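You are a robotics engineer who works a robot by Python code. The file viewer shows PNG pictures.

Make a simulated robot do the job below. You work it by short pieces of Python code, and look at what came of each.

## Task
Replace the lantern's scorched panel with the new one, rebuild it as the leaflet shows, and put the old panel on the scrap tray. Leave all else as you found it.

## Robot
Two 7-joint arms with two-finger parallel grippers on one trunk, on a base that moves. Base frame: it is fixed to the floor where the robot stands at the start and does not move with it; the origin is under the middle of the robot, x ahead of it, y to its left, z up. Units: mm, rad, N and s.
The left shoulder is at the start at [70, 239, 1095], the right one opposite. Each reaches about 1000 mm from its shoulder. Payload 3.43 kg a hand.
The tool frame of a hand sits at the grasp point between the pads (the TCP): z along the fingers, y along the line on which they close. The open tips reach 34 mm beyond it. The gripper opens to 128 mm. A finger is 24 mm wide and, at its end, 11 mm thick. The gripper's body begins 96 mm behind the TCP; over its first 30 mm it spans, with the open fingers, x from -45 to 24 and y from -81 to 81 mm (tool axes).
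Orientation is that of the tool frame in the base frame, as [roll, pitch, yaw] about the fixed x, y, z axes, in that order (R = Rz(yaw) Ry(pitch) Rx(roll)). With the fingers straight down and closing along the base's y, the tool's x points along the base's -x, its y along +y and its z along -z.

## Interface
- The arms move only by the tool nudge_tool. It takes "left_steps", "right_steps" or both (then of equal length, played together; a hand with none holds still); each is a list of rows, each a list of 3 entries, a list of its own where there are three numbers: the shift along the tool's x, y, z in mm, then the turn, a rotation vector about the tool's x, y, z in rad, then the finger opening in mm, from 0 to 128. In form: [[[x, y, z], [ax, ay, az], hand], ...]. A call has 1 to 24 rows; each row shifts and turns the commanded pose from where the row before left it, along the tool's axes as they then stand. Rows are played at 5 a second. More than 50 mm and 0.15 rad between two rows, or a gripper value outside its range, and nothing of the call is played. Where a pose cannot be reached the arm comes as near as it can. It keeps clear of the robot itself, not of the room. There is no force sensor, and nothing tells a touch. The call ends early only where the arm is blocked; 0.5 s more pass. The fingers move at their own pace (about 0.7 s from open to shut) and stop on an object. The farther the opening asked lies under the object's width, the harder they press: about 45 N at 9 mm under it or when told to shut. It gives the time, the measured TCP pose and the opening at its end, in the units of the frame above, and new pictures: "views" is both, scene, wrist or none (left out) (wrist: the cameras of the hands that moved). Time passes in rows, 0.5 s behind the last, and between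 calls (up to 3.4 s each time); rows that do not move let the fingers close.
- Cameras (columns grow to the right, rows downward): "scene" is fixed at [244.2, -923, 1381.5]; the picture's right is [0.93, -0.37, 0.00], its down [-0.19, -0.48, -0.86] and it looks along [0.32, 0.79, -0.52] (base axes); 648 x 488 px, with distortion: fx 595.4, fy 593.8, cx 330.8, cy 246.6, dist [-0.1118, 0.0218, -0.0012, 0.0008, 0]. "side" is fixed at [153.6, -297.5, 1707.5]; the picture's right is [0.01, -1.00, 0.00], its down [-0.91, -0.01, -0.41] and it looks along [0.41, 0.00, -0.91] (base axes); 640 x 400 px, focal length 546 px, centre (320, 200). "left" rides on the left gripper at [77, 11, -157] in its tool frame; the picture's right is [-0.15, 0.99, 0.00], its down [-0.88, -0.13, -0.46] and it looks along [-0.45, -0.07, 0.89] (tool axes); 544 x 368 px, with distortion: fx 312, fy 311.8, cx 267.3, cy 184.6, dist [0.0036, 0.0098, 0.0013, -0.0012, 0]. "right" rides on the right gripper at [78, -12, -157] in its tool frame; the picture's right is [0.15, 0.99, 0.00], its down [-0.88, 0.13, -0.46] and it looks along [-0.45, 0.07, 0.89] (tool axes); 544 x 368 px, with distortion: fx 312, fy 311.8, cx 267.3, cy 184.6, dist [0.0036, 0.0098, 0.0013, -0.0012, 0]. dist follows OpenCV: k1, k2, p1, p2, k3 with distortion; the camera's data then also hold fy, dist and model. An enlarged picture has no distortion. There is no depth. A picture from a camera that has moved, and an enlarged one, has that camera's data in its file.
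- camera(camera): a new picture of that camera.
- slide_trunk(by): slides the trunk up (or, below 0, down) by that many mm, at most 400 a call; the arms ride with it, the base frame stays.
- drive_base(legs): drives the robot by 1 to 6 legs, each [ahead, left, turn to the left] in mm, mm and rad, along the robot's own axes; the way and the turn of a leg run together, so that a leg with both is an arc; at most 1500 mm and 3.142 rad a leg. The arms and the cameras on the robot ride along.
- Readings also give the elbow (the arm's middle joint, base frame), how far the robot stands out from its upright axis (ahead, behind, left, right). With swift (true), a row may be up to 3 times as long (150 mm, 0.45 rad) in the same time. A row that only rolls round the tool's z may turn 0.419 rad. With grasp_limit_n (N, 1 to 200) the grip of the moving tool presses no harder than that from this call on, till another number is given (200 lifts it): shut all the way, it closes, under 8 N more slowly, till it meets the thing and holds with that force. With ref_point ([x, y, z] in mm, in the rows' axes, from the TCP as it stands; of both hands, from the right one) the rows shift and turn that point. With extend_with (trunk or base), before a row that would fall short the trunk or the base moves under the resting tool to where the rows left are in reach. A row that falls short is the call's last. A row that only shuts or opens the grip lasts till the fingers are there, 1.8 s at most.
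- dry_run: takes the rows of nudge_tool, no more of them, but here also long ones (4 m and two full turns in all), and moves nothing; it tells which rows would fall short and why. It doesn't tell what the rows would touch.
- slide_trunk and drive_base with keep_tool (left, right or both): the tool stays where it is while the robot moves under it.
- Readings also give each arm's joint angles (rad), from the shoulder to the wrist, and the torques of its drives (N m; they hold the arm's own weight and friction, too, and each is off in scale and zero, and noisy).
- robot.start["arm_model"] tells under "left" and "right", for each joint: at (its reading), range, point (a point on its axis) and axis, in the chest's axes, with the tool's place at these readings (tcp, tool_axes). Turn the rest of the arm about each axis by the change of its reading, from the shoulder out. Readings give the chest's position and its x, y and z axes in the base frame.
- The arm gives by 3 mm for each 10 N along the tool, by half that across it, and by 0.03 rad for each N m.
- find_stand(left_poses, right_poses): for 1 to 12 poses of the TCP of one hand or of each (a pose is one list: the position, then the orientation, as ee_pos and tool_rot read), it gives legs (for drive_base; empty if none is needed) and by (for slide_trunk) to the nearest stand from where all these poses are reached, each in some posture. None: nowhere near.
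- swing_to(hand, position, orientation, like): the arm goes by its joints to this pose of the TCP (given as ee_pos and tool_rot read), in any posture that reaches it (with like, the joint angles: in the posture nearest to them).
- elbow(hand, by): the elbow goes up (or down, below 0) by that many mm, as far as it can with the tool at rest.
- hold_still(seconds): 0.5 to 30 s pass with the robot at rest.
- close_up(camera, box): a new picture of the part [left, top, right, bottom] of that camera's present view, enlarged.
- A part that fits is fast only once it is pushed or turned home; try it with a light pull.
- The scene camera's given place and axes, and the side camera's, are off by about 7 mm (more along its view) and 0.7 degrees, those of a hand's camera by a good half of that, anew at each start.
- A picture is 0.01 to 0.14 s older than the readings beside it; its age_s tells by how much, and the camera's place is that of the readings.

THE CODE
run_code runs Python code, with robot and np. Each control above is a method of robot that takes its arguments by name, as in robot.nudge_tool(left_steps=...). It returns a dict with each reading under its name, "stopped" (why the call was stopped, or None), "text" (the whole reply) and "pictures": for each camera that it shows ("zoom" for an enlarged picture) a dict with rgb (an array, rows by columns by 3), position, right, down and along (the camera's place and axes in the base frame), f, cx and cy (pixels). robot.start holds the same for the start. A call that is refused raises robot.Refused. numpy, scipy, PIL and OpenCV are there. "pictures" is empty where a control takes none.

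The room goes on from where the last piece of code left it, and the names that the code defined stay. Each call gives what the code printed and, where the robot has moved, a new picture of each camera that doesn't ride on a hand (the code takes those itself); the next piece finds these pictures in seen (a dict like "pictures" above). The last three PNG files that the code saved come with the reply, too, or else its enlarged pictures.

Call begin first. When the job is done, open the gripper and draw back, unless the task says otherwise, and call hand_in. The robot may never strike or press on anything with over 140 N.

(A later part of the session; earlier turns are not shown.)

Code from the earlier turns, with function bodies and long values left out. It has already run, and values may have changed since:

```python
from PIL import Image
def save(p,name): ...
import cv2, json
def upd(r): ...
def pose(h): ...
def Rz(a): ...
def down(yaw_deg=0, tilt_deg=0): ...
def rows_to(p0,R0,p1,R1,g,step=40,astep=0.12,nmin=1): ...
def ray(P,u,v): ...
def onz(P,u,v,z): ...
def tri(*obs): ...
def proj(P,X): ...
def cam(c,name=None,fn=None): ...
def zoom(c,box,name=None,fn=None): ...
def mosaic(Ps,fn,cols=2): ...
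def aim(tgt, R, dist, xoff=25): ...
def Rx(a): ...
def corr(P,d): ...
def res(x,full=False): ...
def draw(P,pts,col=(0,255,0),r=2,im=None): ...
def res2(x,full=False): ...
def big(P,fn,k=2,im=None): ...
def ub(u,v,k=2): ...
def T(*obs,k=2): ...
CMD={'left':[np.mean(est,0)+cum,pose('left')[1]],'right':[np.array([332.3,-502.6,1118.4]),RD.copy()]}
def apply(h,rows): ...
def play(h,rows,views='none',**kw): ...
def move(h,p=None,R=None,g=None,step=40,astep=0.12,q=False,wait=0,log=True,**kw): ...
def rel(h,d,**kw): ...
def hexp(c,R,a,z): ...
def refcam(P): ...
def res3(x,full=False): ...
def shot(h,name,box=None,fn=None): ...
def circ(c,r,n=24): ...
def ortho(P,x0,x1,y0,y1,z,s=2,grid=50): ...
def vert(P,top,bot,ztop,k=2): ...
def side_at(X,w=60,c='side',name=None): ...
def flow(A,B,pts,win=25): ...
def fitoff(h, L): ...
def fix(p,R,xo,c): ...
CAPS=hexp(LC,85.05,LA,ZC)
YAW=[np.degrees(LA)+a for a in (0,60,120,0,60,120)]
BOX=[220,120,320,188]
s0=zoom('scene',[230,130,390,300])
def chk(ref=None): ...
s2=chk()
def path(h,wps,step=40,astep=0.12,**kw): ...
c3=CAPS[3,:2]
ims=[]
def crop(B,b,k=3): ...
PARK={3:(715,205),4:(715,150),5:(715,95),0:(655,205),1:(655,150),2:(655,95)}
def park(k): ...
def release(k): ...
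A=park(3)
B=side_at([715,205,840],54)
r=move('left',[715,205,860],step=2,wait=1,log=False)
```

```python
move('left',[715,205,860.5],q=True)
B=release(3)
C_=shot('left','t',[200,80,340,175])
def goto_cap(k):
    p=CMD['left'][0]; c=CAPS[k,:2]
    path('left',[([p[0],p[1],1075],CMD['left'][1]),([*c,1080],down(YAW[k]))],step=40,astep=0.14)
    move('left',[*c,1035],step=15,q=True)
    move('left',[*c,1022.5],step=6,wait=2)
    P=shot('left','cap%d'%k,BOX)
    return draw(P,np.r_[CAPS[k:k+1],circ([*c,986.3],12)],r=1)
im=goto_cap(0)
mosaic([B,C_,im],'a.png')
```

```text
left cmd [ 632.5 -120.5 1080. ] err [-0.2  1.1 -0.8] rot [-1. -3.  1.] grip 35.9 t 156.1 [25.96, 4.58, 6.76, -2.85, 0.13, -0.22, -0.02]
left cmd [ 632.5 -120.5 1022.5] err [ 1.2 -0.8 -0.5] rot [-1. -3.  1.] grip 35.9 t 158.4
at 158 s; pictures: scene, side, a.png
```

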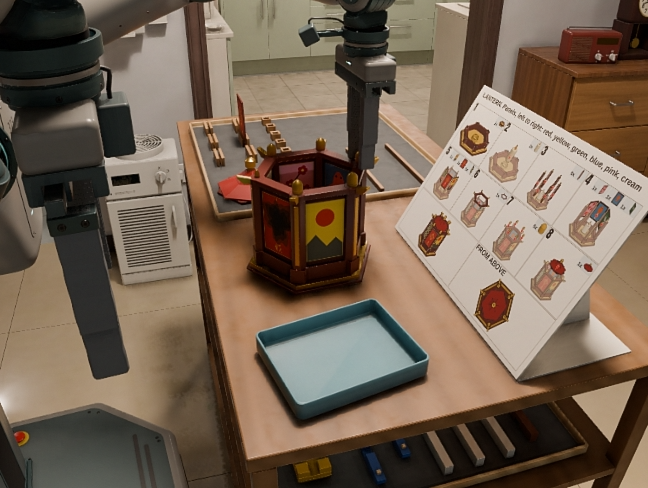

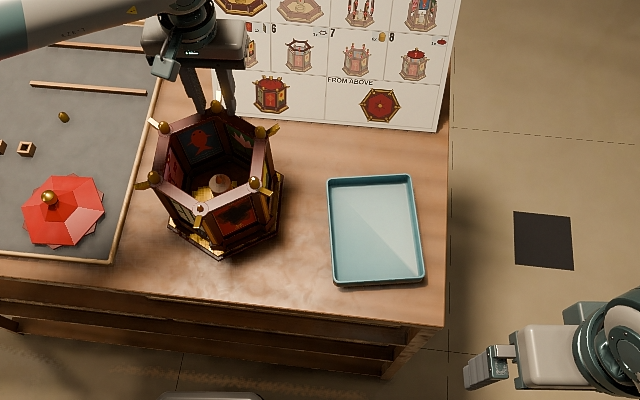

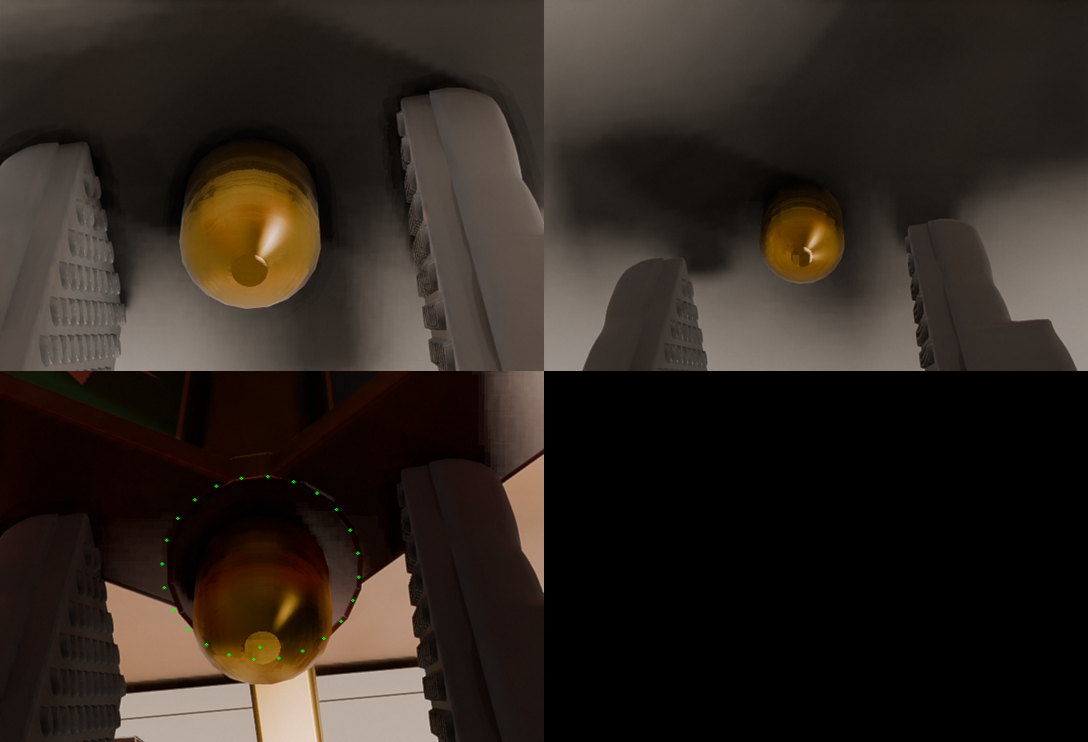

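```python
TR=[(365,230),(355,80),(240,115),(405,132),(290,455),(288,385),(455,300),(235,335),(180,160)]
def chk(ref):
    s1=zoom('scene',[230,130,390,300]); f=flow(ref,s1,TR,15); print('   dv',f[:,1].round(1),'du',f[:,0].round(1)); return s1,f
def center_on(u,v,u0=255,v0=273):
    # shift the tool so that the cap top comes to its place between the fingers
    d=np.array([-(v-v0)/8.0,(u-u0)/9.2,0]); d=Rz(np.radians(8.5))@d*0+d
    return move('left',CMD['left'][0]+CMD['left'][1]@d,wait=1,q=True)
def untwist(k,stages=3,lo=-20,hi=35):
    c=CMD['left'][0][:2].copy(); z=CMD['left'][0][2]; Y=YAW[k]
    ref=zoom('scene',[230,130,390,300])
    move('left',g=0,wait=3,grasp_limit_n=40)
    ims=[shot('left','t',BOX)]
    seq=[[(0.3,hi),(1.5,lo),(2,0)],[(3,hi),(4.5,lo),(5,0)],[(6.5,hi),(9,lo),(10,0)]]
    for st in seq[:stages]:
        path('left',[([*c,z+dz],down(Y+a)) for dz,a in st],astep=0.2)
        s1,f=chk(ref); ims.append(shot('left','t',BOX))
        if np.sort(-f[:,1])[-2]>2: print('LANTERN RISES'); break
    return ims,ref
center_on(262,275)
ims,ref=untwist(0)
mosaic(ims,'a.png')
zoom('scene',[300,120,408,201],fn='b.png')
```

```text
left cmd [ 632.8 -119.8 1022.5] err [ 0.8  0.3 -1.5] rot [-2.  1. -2.] grip 14.6 t 160.6
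left cmd [ 632.8 -119.8 1024.5] err [ 0.5  0.4 -1.2] rot [ 4.  1. -2.] grip 14.2 t 163.4 [26.7, 3.51, 6.85, -3.11, 0.17, -0.12, -0.08]
   dv [-0.5 -0.3  0.9 -0.4 -0.  -0.1 -7.4  0.3 -0.3] du [ 2.4  0.6 -0.   0.4  0.   0.5  0.7  1.4  0.1]
left cmd [ 632.8 -119.8 1027.5] err [-0.  -0.8 -0.4] rot [ 2. -0. -2.] grip 14.2 t 166.2 [27.52, 3.45, 6.69, -3.0, 0.2, -0.22, -0.03]
   dv [-0.5 -0.3  1.4 -0.5 -0.  -0.1  0.4  0.3 -0.2] du [ 2.4  0.7 -0.   0.5  0.   0.5  0.5  1.4  0.7]
left cmd [ 632.8 -119.8 1032.5] err [-1.5 -0.5 -1.6] rot [ 1. -6. -0.] grip 14.2 t 168.9 [26.2, 4.59, 7.09, -3.24, 0.24, -0.12, -0.1]
   dv [-0.5 -0.2  0.8 -0.4 -0.  -0.2 -7.9  0.3 -0.2] du [ 2.4  0.5 -0.   0.5  0.2  0.5  0.8  1.3  0.1]
at 169 s; pictures: scene, side, a.png, b.png
```

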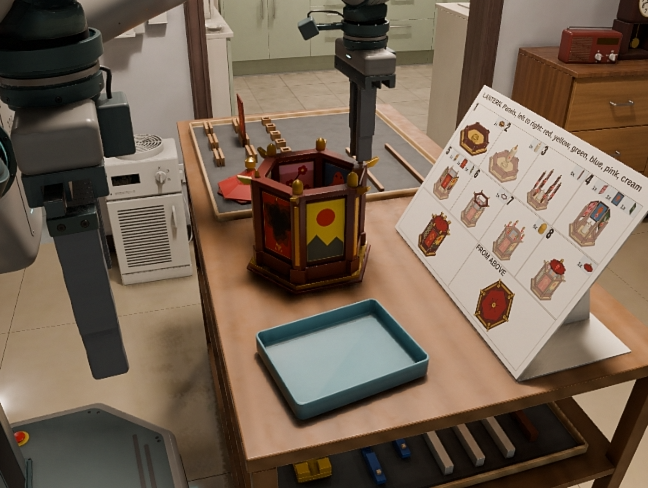

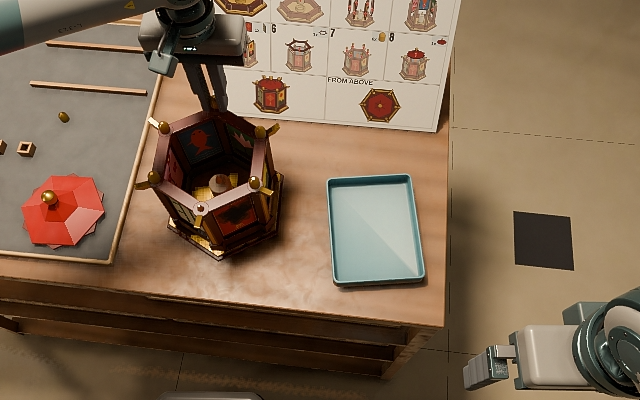

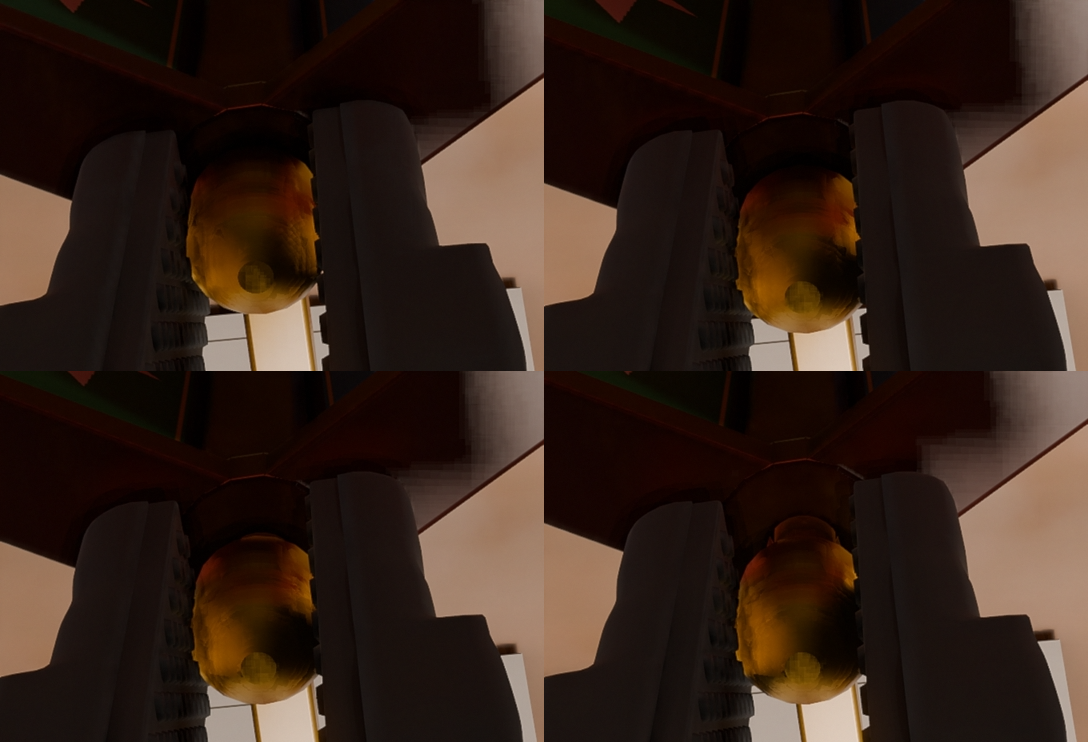

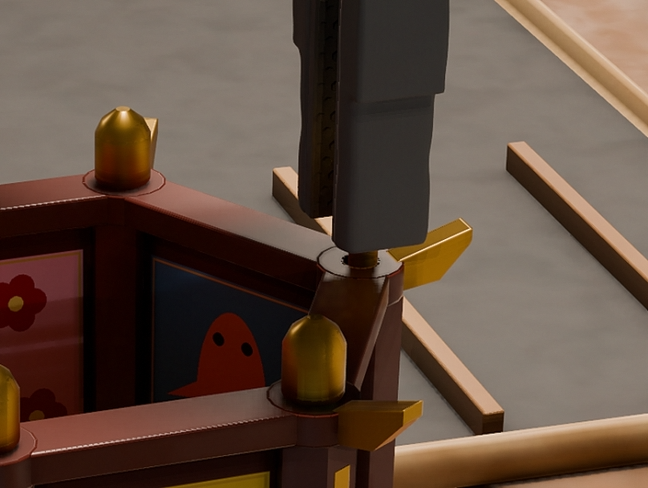

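```python
rel('left',[0,0,4],step=2,log=False); s1,f=chk(ref)
assert np.sort(-f[:,1])[-2]<2
rel('left',[0,0,12],step=4,log=False); s1,f=chk(ref)
assert np.sort(-f[:,1])[-2]<2
S=zoom('scene',[300,120,408,201])
A=park(0); r=move('left',[*PARK[0],860.3],wait=1,log=False); print(r['left_joint torques'])
B=release(0)
im=goto_cap(1)
mosaic([A,B,S,im],'a.png')
```

```text
left cmd [ 632.8 -119.8 1036.5] err [ 1.5  0.9 -1.6] rot [-3. -3.  3.] grip 14.2 t 169.8
   dv [-0.5 -0.2  0.5 -0.3 -0.  -0.2 -7.9  0.3 -0.2] du [ 2.4  0.3 -0.   0.5  0.1  0.5  0.7  1.3 -0.1]
left cmd [ 632.8 -119.8 1048.5] err [ 0.3  1.3 -1.7] rot [-4.  1. -0.] grip 14.2 t 170.7
   dv [-0.5 -0.1 -0.8 -0.3 -0.  -0.2 -8.   0.3 -0.1] du [ 2.4  0.4 -0.1  0.5  0.2  0.5  0.7  1.3  0.1]
left cmd [655. 205. 885.] err [ 0.5 -0.2 -0.6] rot [ 2. -4. -2.] grip 14.2 t 174.3 [26.01, -2.12, 8.8, -0.72, 0.12, -0.2, -0.03]
left cmd [655. 205. 861.] err [ 0.7 -0.9 -1. ] rot [ 2. -4.  1.] grip 14.2 t 176.1
[26.1, -2.88, 8.8, -0.51, 0.11, -0.22, -0.01]
left cmd [655.  205.  860.3] err [ 0.7 -0.9 -0.4] rot [ 2. -4. -2.] grip 14.2 t 176.5
[25.35, -1.6, 8.55, -1.2, 0.11, -0.11, -0.08]
left cmd [ 593.4  -45.  1080. ] err [ 1.1  0.  -1. ] rot [-1. -2. -0.] grip 36.2 t 182.1 [24.59, 3.28, 7.16, -3.78, 0.14, -0.18, 0.0]
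left cmd [ 593.4  -45.  1022.5] err [-0.4 -0.2  0.1] rot [-3. -3. -0.] grip 36.2 t 184.6
at 185 s; pictures: scene, side, a.png
```

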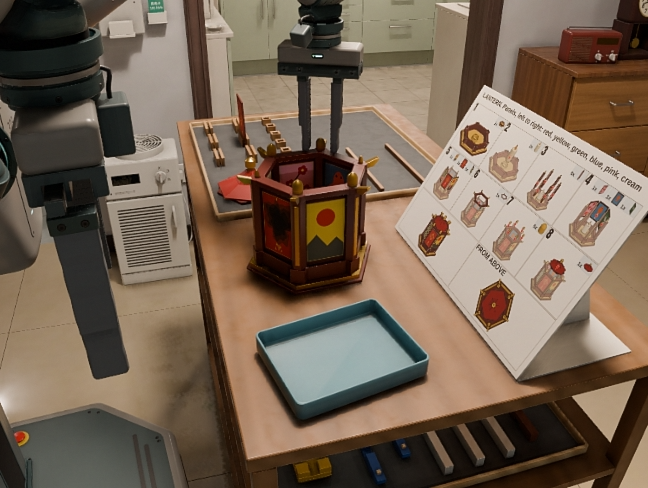

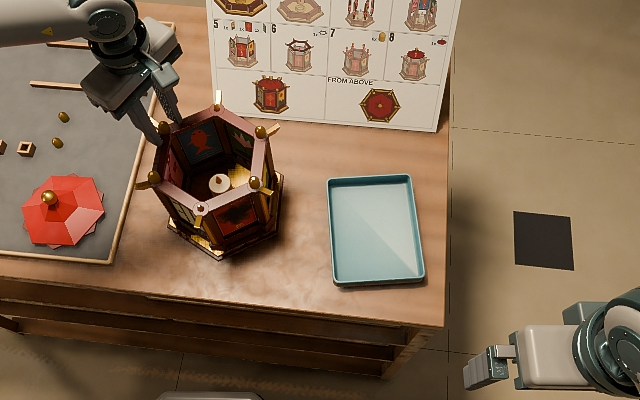

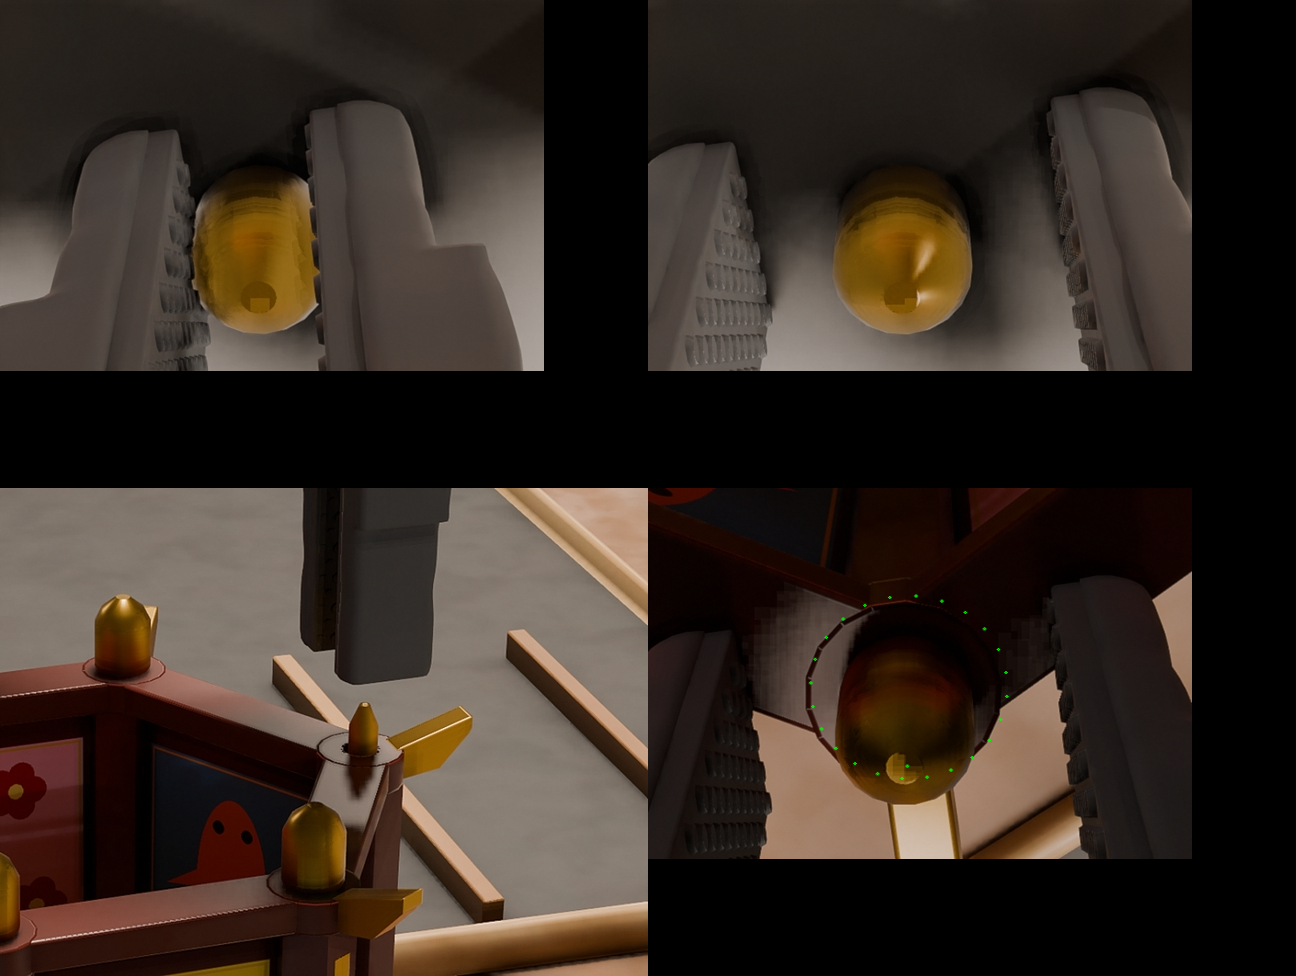

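```python
def rises(f): return np.sort(-f[:,1])[-2]>2
TR=[(365,230),(355,80),(240,115),(405,132),(290,455),(288,385),(235,335),(180,160),(500,95),(485,172),(125,138)]
def takeoff(k,u,v):
    center_on(u,v,255,275)
    ims,ref=untwist(k,stages=1)
    for dz,st in [(3,1),(5,2),(16,4)]:
        rel('left',[0,0,dz],step=st,log=False); s1,f=chk(ref)
        ims.append(shot('left','t',BOX))
        if rises(f): mosaic(ims,'a.png',3); raise RuntimeError('lantern rises')
    return ims
ims=takeoff(1,255,280)
mosaic(ims,'a.png',3)
zoom('scene',[240,110,380,215],fn='b.png')
```

```text
left cmd [ 593.7  -44.5 1022.5] err [ 1.6  2.1 -0.9] rot [-1.  2. -1.] grip 14.8 t 186.9
left cmd [ 593.7  -44.5 1024.5] err [ 0.3  0.8 -2.4] rot [ 3.  1. -1.] grip 14.8 t 189.6 [26.5, 2.59, 7.53, -4.49, 0.23, -0.38, -0.03]
   dv [ 0.2  1.3 -0.8 -0.1 -0.  -0.   0.2  0.2  0.   0.4  0.1] du [ 0.3  6.5 -0.   0.9 -0.1 -0.   0.3  0.5  0.2  0.5  0.8]
left cmd [ 593.7  -44.5 1027.5] err [ 0.9 -0.2 -3.5] rot [1. 2. 2.] grip 14.8 t 190.5
   dv [-0.2 -2.2 -5.3 -2.   0.1 -0.   0.2 -0.3 -3.1 -1.2 -0.5] du [-1.3  4.1 -0.5  2.  -0.   0.   0.3  1.1  0.2  0.7  0.7]
Traceback (most recent call last):
  File "code39", line 11, in <module>
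    ims=takeoff(1,255,280)
  File "code39", line 9, in takeoff
    if rises(f): mosaic(ims,'a.png',3); raise RuntimeError('lantern rises')
                                        ^^^^^^^^^^^^^^^^^^^^^^^^^^^^^^^^^^^
RuntimeError: lantern rises
at 191 s; pictures: scene, side, a.png
```

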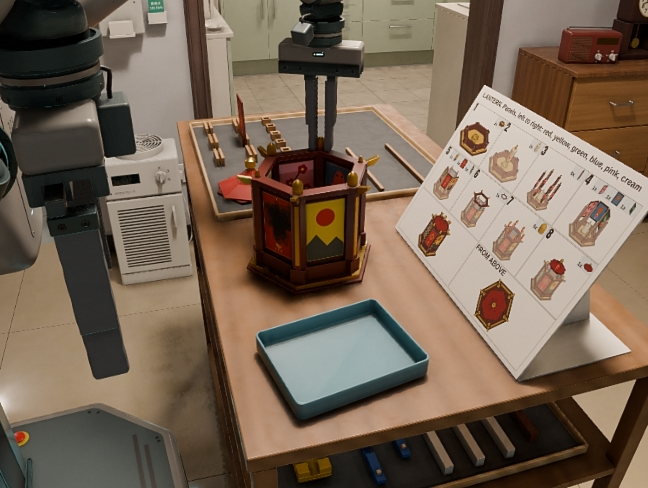

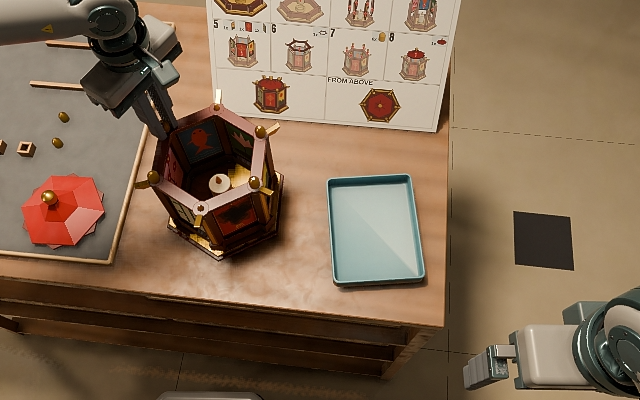

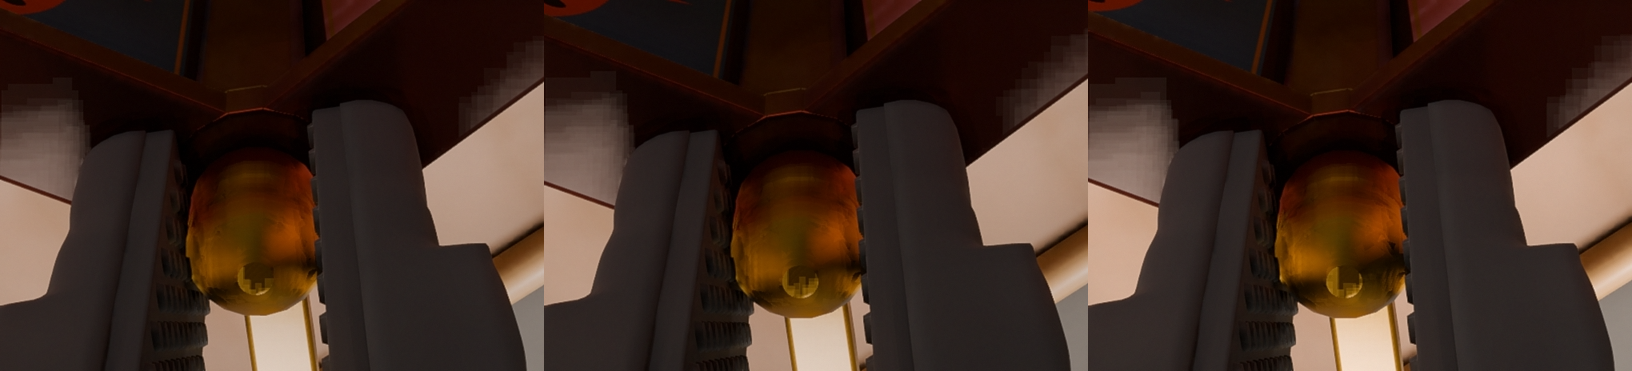

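```python
c=CMD['left'][0][:2].copy()
ref=s0
r=move('left',[*c,1022],step=1.5,wait=1,log=False); print(r['left_joint torques'])
ref=zoom('scene',[230,130,390,300])
ims=[shot('left','t',BOX)]
Y=YAW[1]
for st in [[(1,35),(2,-30),(2.5,0)],[(3.2,35),(4.3,-30),(4.7,0)],[(5.5,35),(7,-30),(7.5,0)]]:
    path('left',[([*c,1022.5+dz],down(Y+a)) for dz,a in st],astep=0.2)
    s1,f=chk(ref); ims.append(shot('left','t',BOX))
    if rises(f): print('LANTERN RISES'); break
mosaic(ims,'a.png')
zoom('scene',[260,115,368,196],fn='b.png')
```

```text
left cmd [ 593.7  -44.5 1022. ] err [-1.5  1.   0.2] rot [2. 2. 2.] grip 14.8 t 191.6
[23.54, 2.02, 6.48, -3.52, 0.08, -0.19, -0.08]
left cmd [ 593.7  -44.5 1025. ] err [-0.3  0.6 -1.5] rot [ 1. -0.  2.] grip 14.8 t 194.9 [26.55, 3.38, 7.56, -4.22, 0.07, -0.29, -0.06]
   dv [ 0.3 -0.6 -1.  -0.2  0.2 -0.1  0.1  0.1 -0.1  0.6 -0.9] du [-0.6  0.2 -0.6  1.2  0.2 -0.2 -0.9 -0.5 -0.2 -2.5 -1.7]
left cmd [ 593.7  -44.5 1027.2] err [ 1.1 -0.3 -2. ] rot [1. 1. 1.] grip 14.2 t 198.2 [24.71, 2.43, 6.63, -4.01, 0.02, -0.26, -0.01]
   dv [ 0.3 -0.5 -5.9  0.1 -0.  -0.   0.6 -0.1  0.1 -0.2 -0.4] du [ 0.5 -0.8  0.1  0.2  0.1 -0.1 -0.4 -0.6 -1.6 -1.2 -0.9]
left cmd [ 593.7  -44.5 1030. ] err [ 0.8  1.1 -1.4] rot [ 5.  0. -2.] grip 14.2 t 201.5 [25.56, 3.19, 7.15, -3.46, 0.15, -0.16, -0.02]
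   dv [ 0.3  8.8 -4.6 -0.  -0.  -0.   0.6  0.  -0.1 -0.3 -0.2] du [ 0.6 27.3  0.3  0.4  0.1 -0.2 -0.4 -0.5 -1.6 -1.2 -1.1]
at 201 s; pictures: scene, side, a.png, b.png
```

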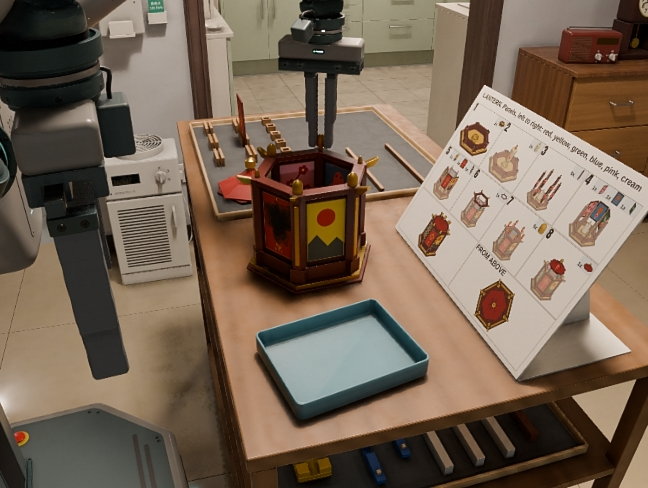

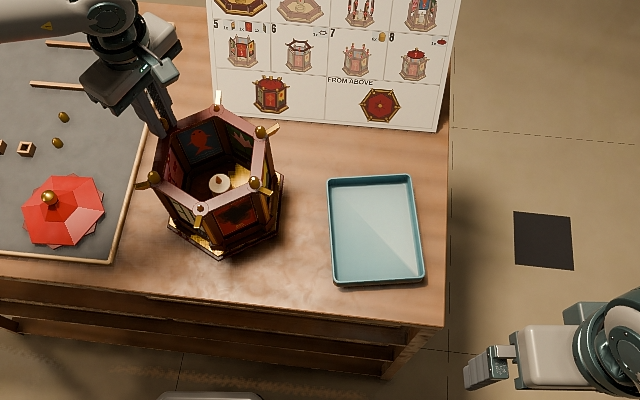

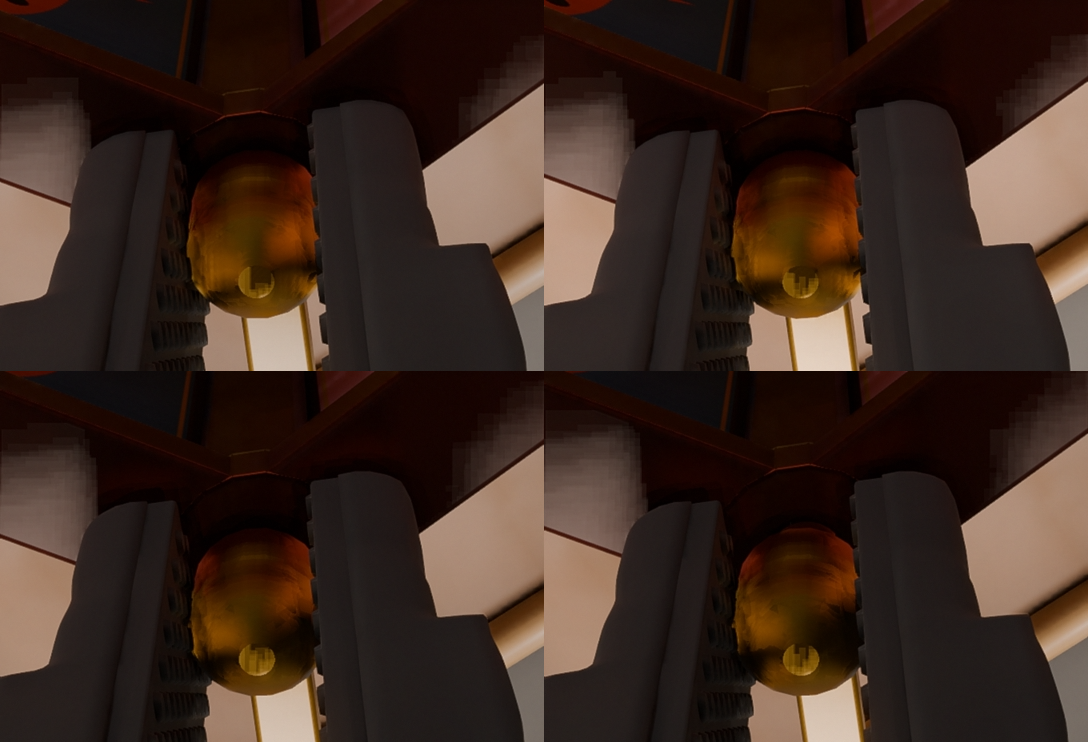

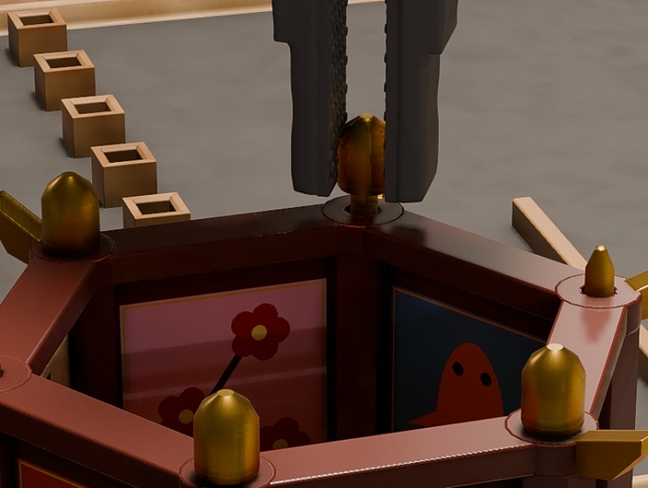

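```python
TR=[(365,230),(405,132),(290,455),(288,385),(235,335),(180,160),(500,95),(485,172),(125,138),(305,112)]
def liftoff(ref):
    for dz,st in [(4,2),(15,4)]:
        rel('left',[0,0,dz],step=st,log=False,q=True); s1,f=chk(ref)
        if rises(f): raise RuntimeError('lantern rises')
def setdown(k):
    A=park(k); r=move('left',[*PARK[k],860.3],wait=1,log=False,q=True); print(r['left_joint torques'])
    return release(k)
liftoff(ref); B=setdown(1)
im=goto_cap(2)
mosaic([B,im],'a.png')
```

```text
dv [ 0.3  0.4  0.   0.1  0.6  0.7  0.1 -0.1  0.3 -0.1] du [ 0.6 -0.3  0.  -0.2 -0.4 -0.5 -1.6 -1.4 -1.3  0.5]
   dv [ 0.3  0.4 -0.   0.1  0.5  0.7  0.2 -0.1  0.3 -0.1] du [ 0.6 -0.3 -0.  -0.2 -0.4 -0.4 -1.6 -1.4 -1.3  0.5]
left cmd [655. 150. 885.] err [-0.8  1.1 -1.6] rot [-2. -5.  2.] grip 14.2 t 207.0 [26.49, -1.41, 8.57, -0.82, 0.14, -0.21, -0.02]
left cmd [655. 150. 861.] err [-0.4  0.2 -0.2] rot [-2. -4.  2.] grip 14.2 t 208.9
[25.26, -2.48, 8.15, -0.93, 0.24, -0.32, -0.04]
[24.24, -2.83, 7.83, -0.69, 0.33, -0.45, -0.05]
left cmd [ 508.4  -41.2 1080. ] err [-0.2  0.7 -2.5] rot [6. 4. 4.] grip 36.4 t 216.2 [20.16, 4.37, 5.55, -4.88, 0.21, -0.25, -0.1]
left cmd [ 508.4  -41.2 1022.5] err [-1.   1.4 -1.7] rot [ 6.  4. -0.] grip 36.4 t 218.5
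at 219 s; pictures: scene, side, a.png
```

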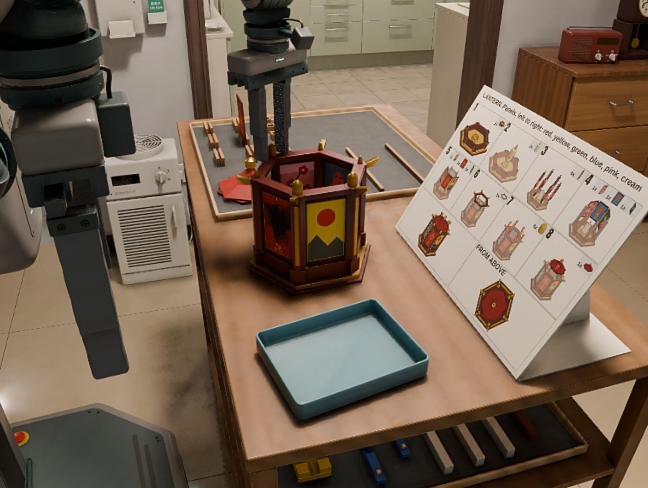

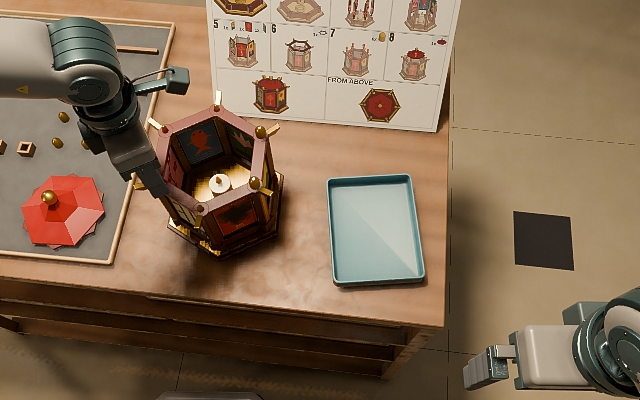

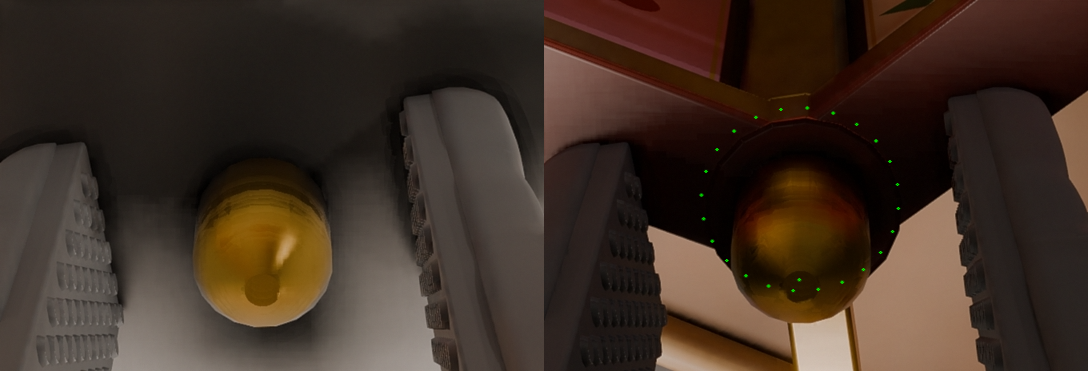

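```python
def untwist(k):
    c=CMD['left'][0][:2].copy(); z=CMD['left'][0][2]; Y=YAW[k]; lo=-30 if Y>20 else -20
    ref=zoom('scene',[230,130,390,300])
    move('left',g=0,wait=3,grasp_limit_n=40)
    ims=[shot('left','t',BOX)]
    for st in [[(1,35),(2,lo),(2.5,0)],[(3.2,35),(4.3,lo),(4.7,0)],[(5.5,25),(7,-15),(7.5,0)]]:
        path('left',[([*c,z+dz],down(Y+a)) for dz,a in st],astep=0.2)
        s1,f=chk(ref); ims.append(shot('left','t',BOX))
        if rises(f): print('LANTERN RISES'); break
    return ims,ref
rel('left',[0,0,1],q=True); center_on(255,281,255,275)
ims,ref=untwist(2)
mosaic(ims,'a.png')
zoom('scene',[230,115,338,196],fn='b.png')
```

```text
left cmd [ 508.1  -40.5 1023.5] err [ 0.5  0.4 -2.2] rot [ 6. -1.  2.] grip 14.9 t 221.0
left cmd [ 508.1  -40.5 1026. ] err [-0.9 -0.2 -4. ] rot [-1.  0. -2.] grip 14.8 t 224.2 [22.67, 4.19, 5.78, -5.47, 0.27, -0.05, -0.01]
   dv [ 0.5 -0.3  0.2 -0.  -0.  -0.5 -0.1  0.5  0.3 -0.5] du [-1.8 -0.3  0.2 -0.3 -1.1  0.3 -0.5 -1.3 11.2 -0.2]
left cmd [ 508.1  -40.5 1028.2] err [ 0.6 -0.5 -2.2] rot [4. 1. 6.] grip 14.2 t 227.3 [21.47, 3.59, 5.0, -4.2, 0.27, -0.19, -0.04]
   dv [-0.  -0.3  0.1 -0.2 -0.1 -0.8 -0.8 -0.9  0.7  0. ] du [-0.9 -0.6  0.3  0.3 -0.4 -0.  -0.4 -0.1 11.1 -1.9]
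left cmd [ 508.1  -40.5 1031. ] err [-0.3  0.6 -1.3] rot [0. 2. 1.] grip 14.2 t 229.7 [20.65, 3.0, 5.11, -4.48, 0.27, -0.2, -0.04]
   dv [ 0.  -0.3  0.1 -0.2 -0.1 -0.5 -0.8 -0.9  0.8  0. ] du [-0.9 -0.7  0.3  0.3 -0.4 -0.1 -0.7 -0.1  9.8 -2. ]
at 230 s; pictures: scene, side, a.png, b.png
```

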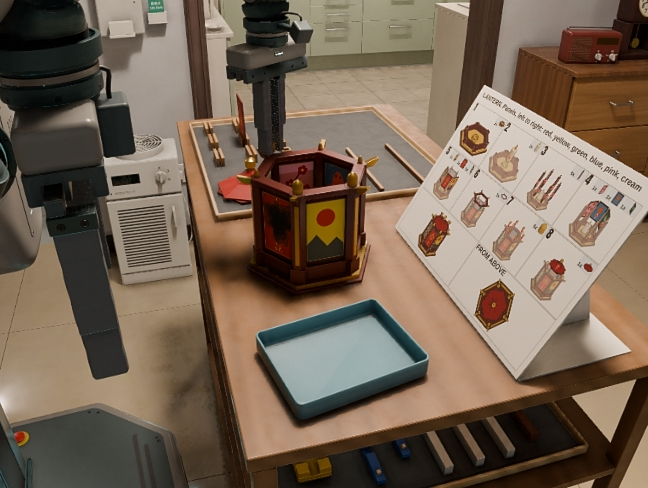

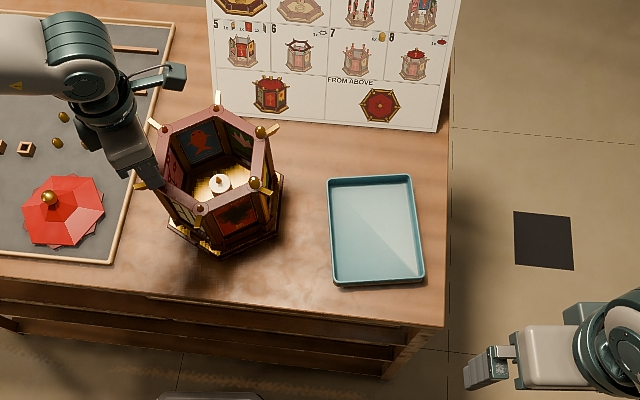

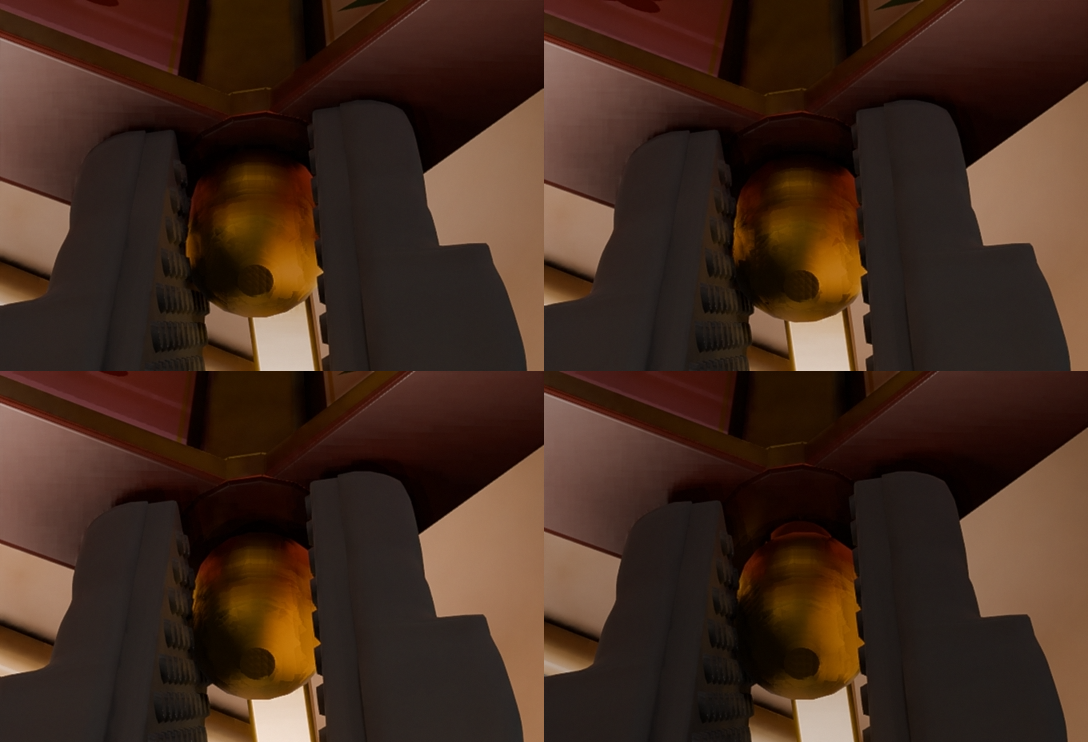

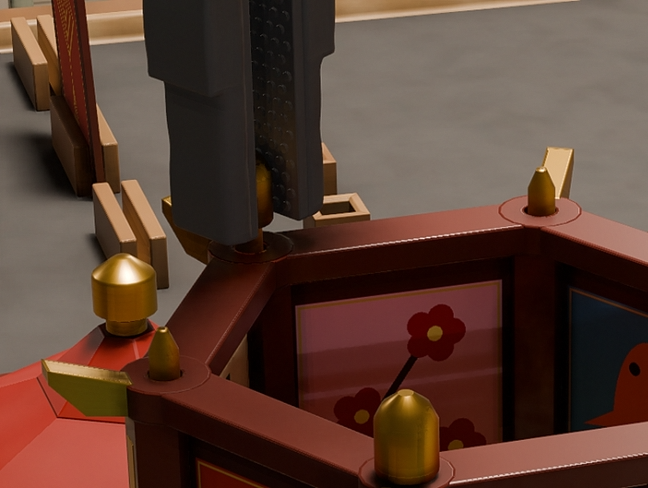

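```python
liftoff(ref); B=setdown(2)
im=goto_cap(4)
mosaic([B,im],'a.png')
```

```text
dv [ 0.1 -0.3  0.  -0.2 -0.1 -0.3 -0.8 -0.8  1.   0. ] du [-0.8 -0.7  0.3  0.3 -0.4  0.5 -0.4  0.2 10.8 -2. ]
   dv [ 0.1 -0.3 -0.  -0.2 -0.1 -0.6  0.1 -0.7  1.   0.1] du [-0.7 -0.7  0.1  0.3 -0.4 -0.2 -2.4  0.1  9.8 -2. ]
left cmd [655.  95. 885.] err [-2.5  1.3 -0.5] rot [-4. -3.  3.] grip 14.2 t 236.6 [27.76, -0.56, 8.64, -0.88, 0.15, -0.17, -0.05]
left cmd [655.  95. 861.] err [-0.6 -1.1 -1.3] rot [-4. -1.  2.] grip 14.2 t 238.3
[25.68, -0.62, 7.72, -1.2, 0.02, -0.22, -0.06]
[25.16, -0.81, 7.33, -1.2, -0.04, -0.18, -0.08]
left cmd [ 501.7 -188.3 1080. ] err [ 0.7  0.2 -2.6] rot [ 4. -1.  4.] grip 36.4 t 244.4 [21.66, 7.81, 6.69, -4.04, 0.21, -0.25, -0.03]
left cmd [ 501.7 -188.3 1022.5] err [-0.1  0.4 -1. ] rot [ 5. -2.  2.] grip 36.4 t 246.8
at 247 s; pictures: scene, side, a.png
```

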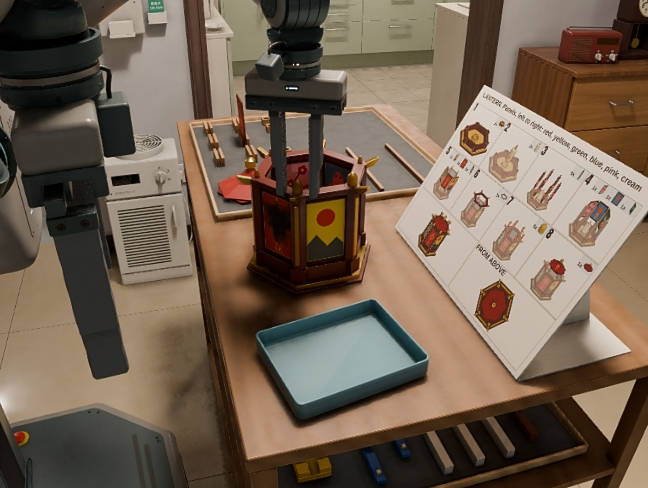

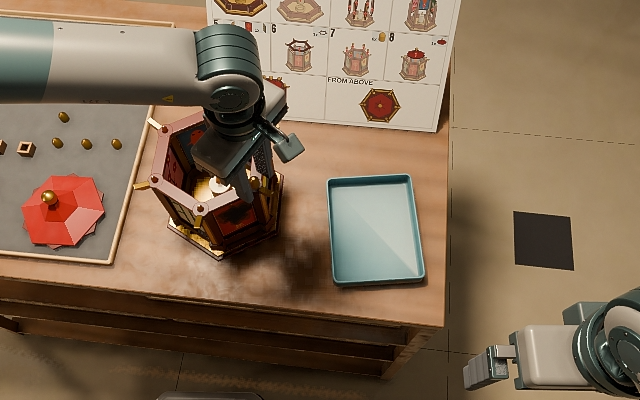

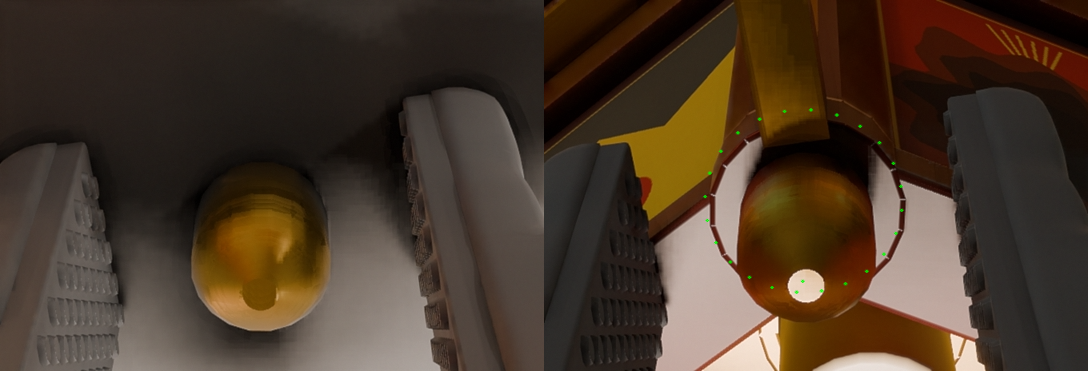

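```python
TR=[(365,230),(405,132),(290,455),(288,385),(235,335),(500,95),(485,172),(125,138),(365,332),(445,145)]
rel('left',[0,0,1.2],q=True); center_on(262,281,255,275)
ims,ref=untwist(4)
mosaic(ims,'a.png')
zoom('scene',[245,140,353,221],fn='b.png')
```

```text
left cmd [ 501.5 -187.3 1023.7] err [-0.2 -1.2 -1.8] rot [4. 1. 2.] grip 14.8 t 249.5
left cmd [ 501.5 -187.3 1026.2] err [ 0.6 -0.4 -2.4] rot [ 0.  2. -0.] grip 14.4 t 252.6 [22.8, 7.09, 6.31, -3.81, 0.29, -0.25, -0.01]
   dv [ 0.2  0.4 -0.1  0.3  0.5  1.2  0.8 -0.1 -0.5  0.1] du [-0.4  1.2 -0.1 -0.1  1.2  0.5 -0.6  0.5 -1.5 -0.2]
left cmd [ 501.5 -187.3 1028.4] err [ 0.6 -0.2 -2.2] rot [ 1. -2.  2.] grip 14.4 t 255.8 [22.72, 6.85, 6.47, -3.76, 0.32, -0.25, -0.02]
   dv [ 0.3  0.4 -0.1  0.3  0.6  1.3  1.   0.3 -0.6  0. ] du [-0.2  1.  -0.1 -0.2  1.2  0.5 -0.5  0.3 -1.5 -0.2]
left cmd [ 501.5 -187.3 1031.2] err [ 0.3 -0.3 -1.5] rot [-1. -6.  1.] grip 14.4 t 258.1 [22.48, 7.7, 6.56, -3.87, 0.26, -0.21, -0.01]
   dv [ 0.3  0.4  0.2  0.3  0.6  1.1  0.8 -0.1 -0.6  0.1] du [-0.2  1.1 -0.2 -0.2  1.   0.5 -0.6  0.2 -1.5 -0.2]
at 258 s; pictures: scene, side, a.png, b.png
```

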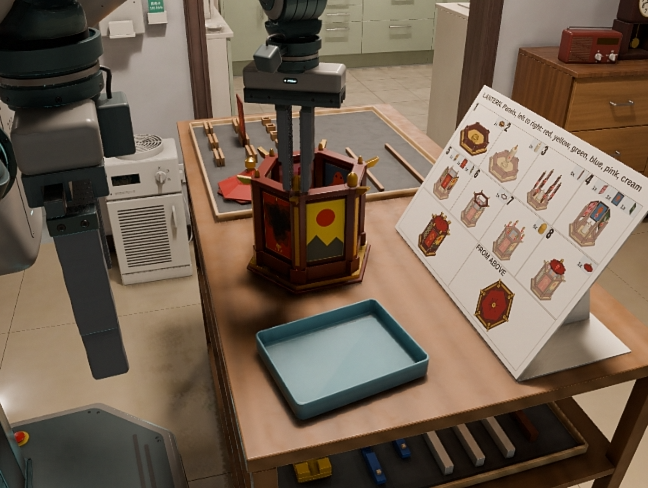

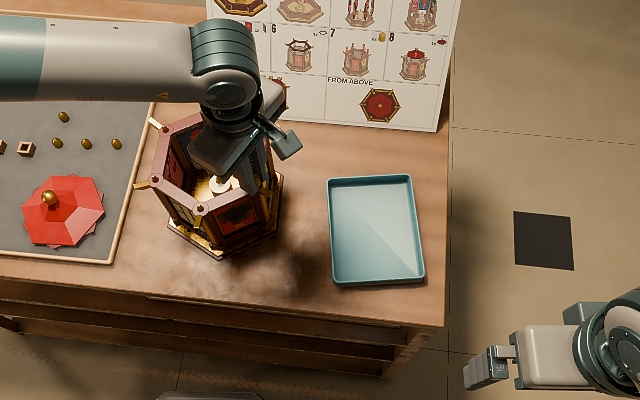

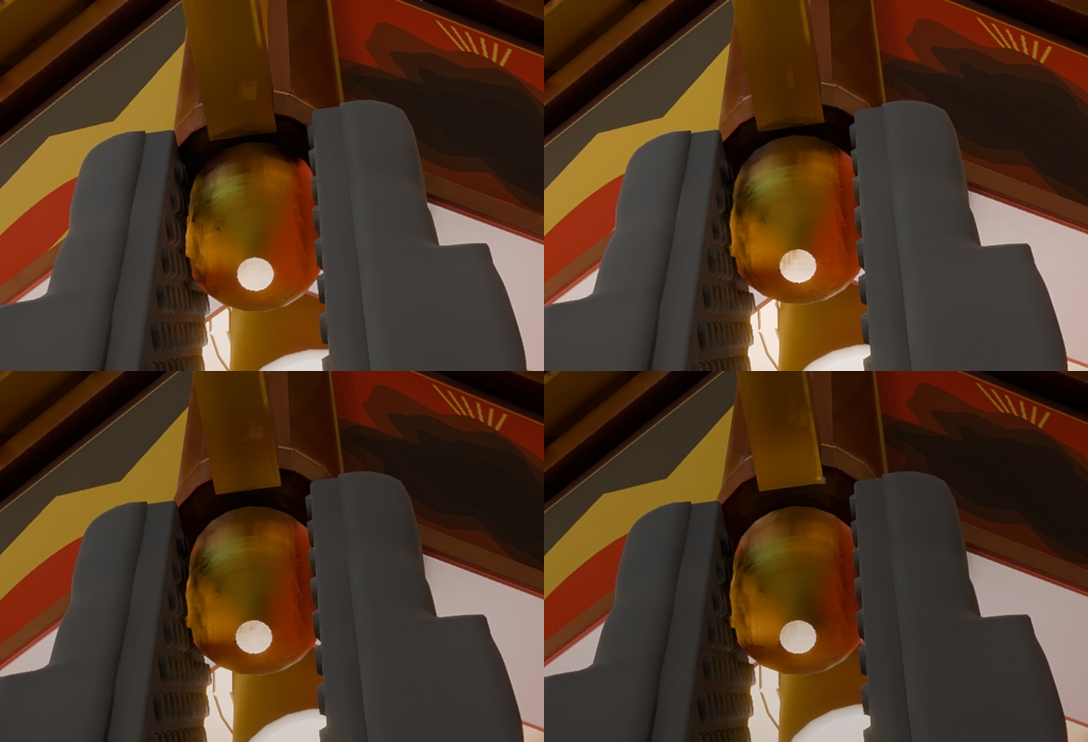

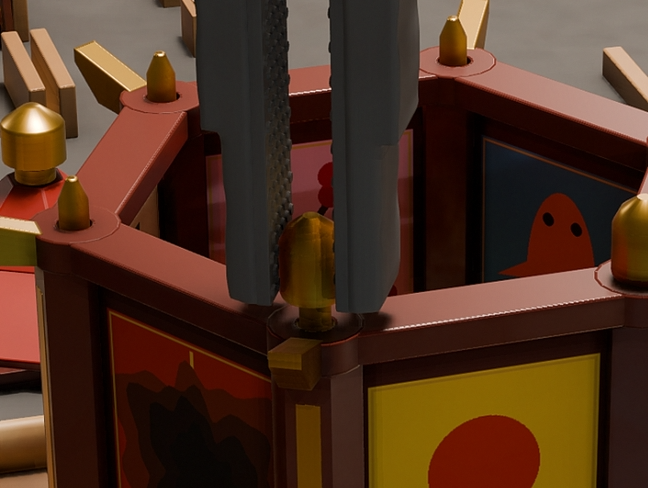

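```python
def park(k,z=861.5):
    x,y=PARK[k]; p=CMD['left'][0]
    path('left',[([p[0],p[1],1085],CMD['left'][1]),([x,y,1075],down(0)),([x,y,885],down(0))],step=40,astep=0.14)
    move('left',[x,y,866],step=7,q=True)
    r=move('left',[x,y,z],step=2,wait=1,log=False); print(r['left_joint torques'])
    return shot('left','park%d_held'%k,BOX)
def setdown(k):
    A=park(k); return release(k)
liftoff(ref); B=setdown(4)
im=goto_cap(5)
mosaic([B,im],'a.png')
```

```text
dv [ 0.3  0.4 -0.1  0.3  0.5  1.   0.7  0.1 -0.6  0.1] du [-0.3  1.2 -0.1 -0.1  1.2  0.6 -0.3  0.8 -1.5 -0.2]
   dv [ 0.3  0.4 -0.1  0.3  0.5  1.   0.7  0.1 -0.6  0.1] du [-0.3  1.1 -0.1 -0.1  1.2  0.6 -0.3  0.7 -1.5 -0.2]
left cmd [715. 150. 885.] err [-0.3 -0.2 -1.8] rot [5. 0. 7.] grip 14.4 t 263.9 [28.71, -1.48, 8.49, -1.34, 0.13, -0.19, -0.09]
left cmd [715.  150.  861.5] err [-1.1  0.   0.1] rot [3. 0. 7.] grip 14.4 t 266.1
[27.92, -0.49, 7.96, -1.33, 0.05, -0.18, -0.09]
left cmd [ 586.7 -192.2 1080. ] err [-0.7  0.5 -1.5] rot [ 2. -6.  4.] grip 36.4 t 273.1 [23.19, 7.69, 4.75, -5.02, 0.11, -0.08, -0.08]
left cmd [ 586.7 -192.2 1022.5] err [ 0.3  0.4 -1. ] rot [ 1. -5.  2.] grip 36.4 t 275.5
at 276 s; pictures: scene, side, a.png
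```

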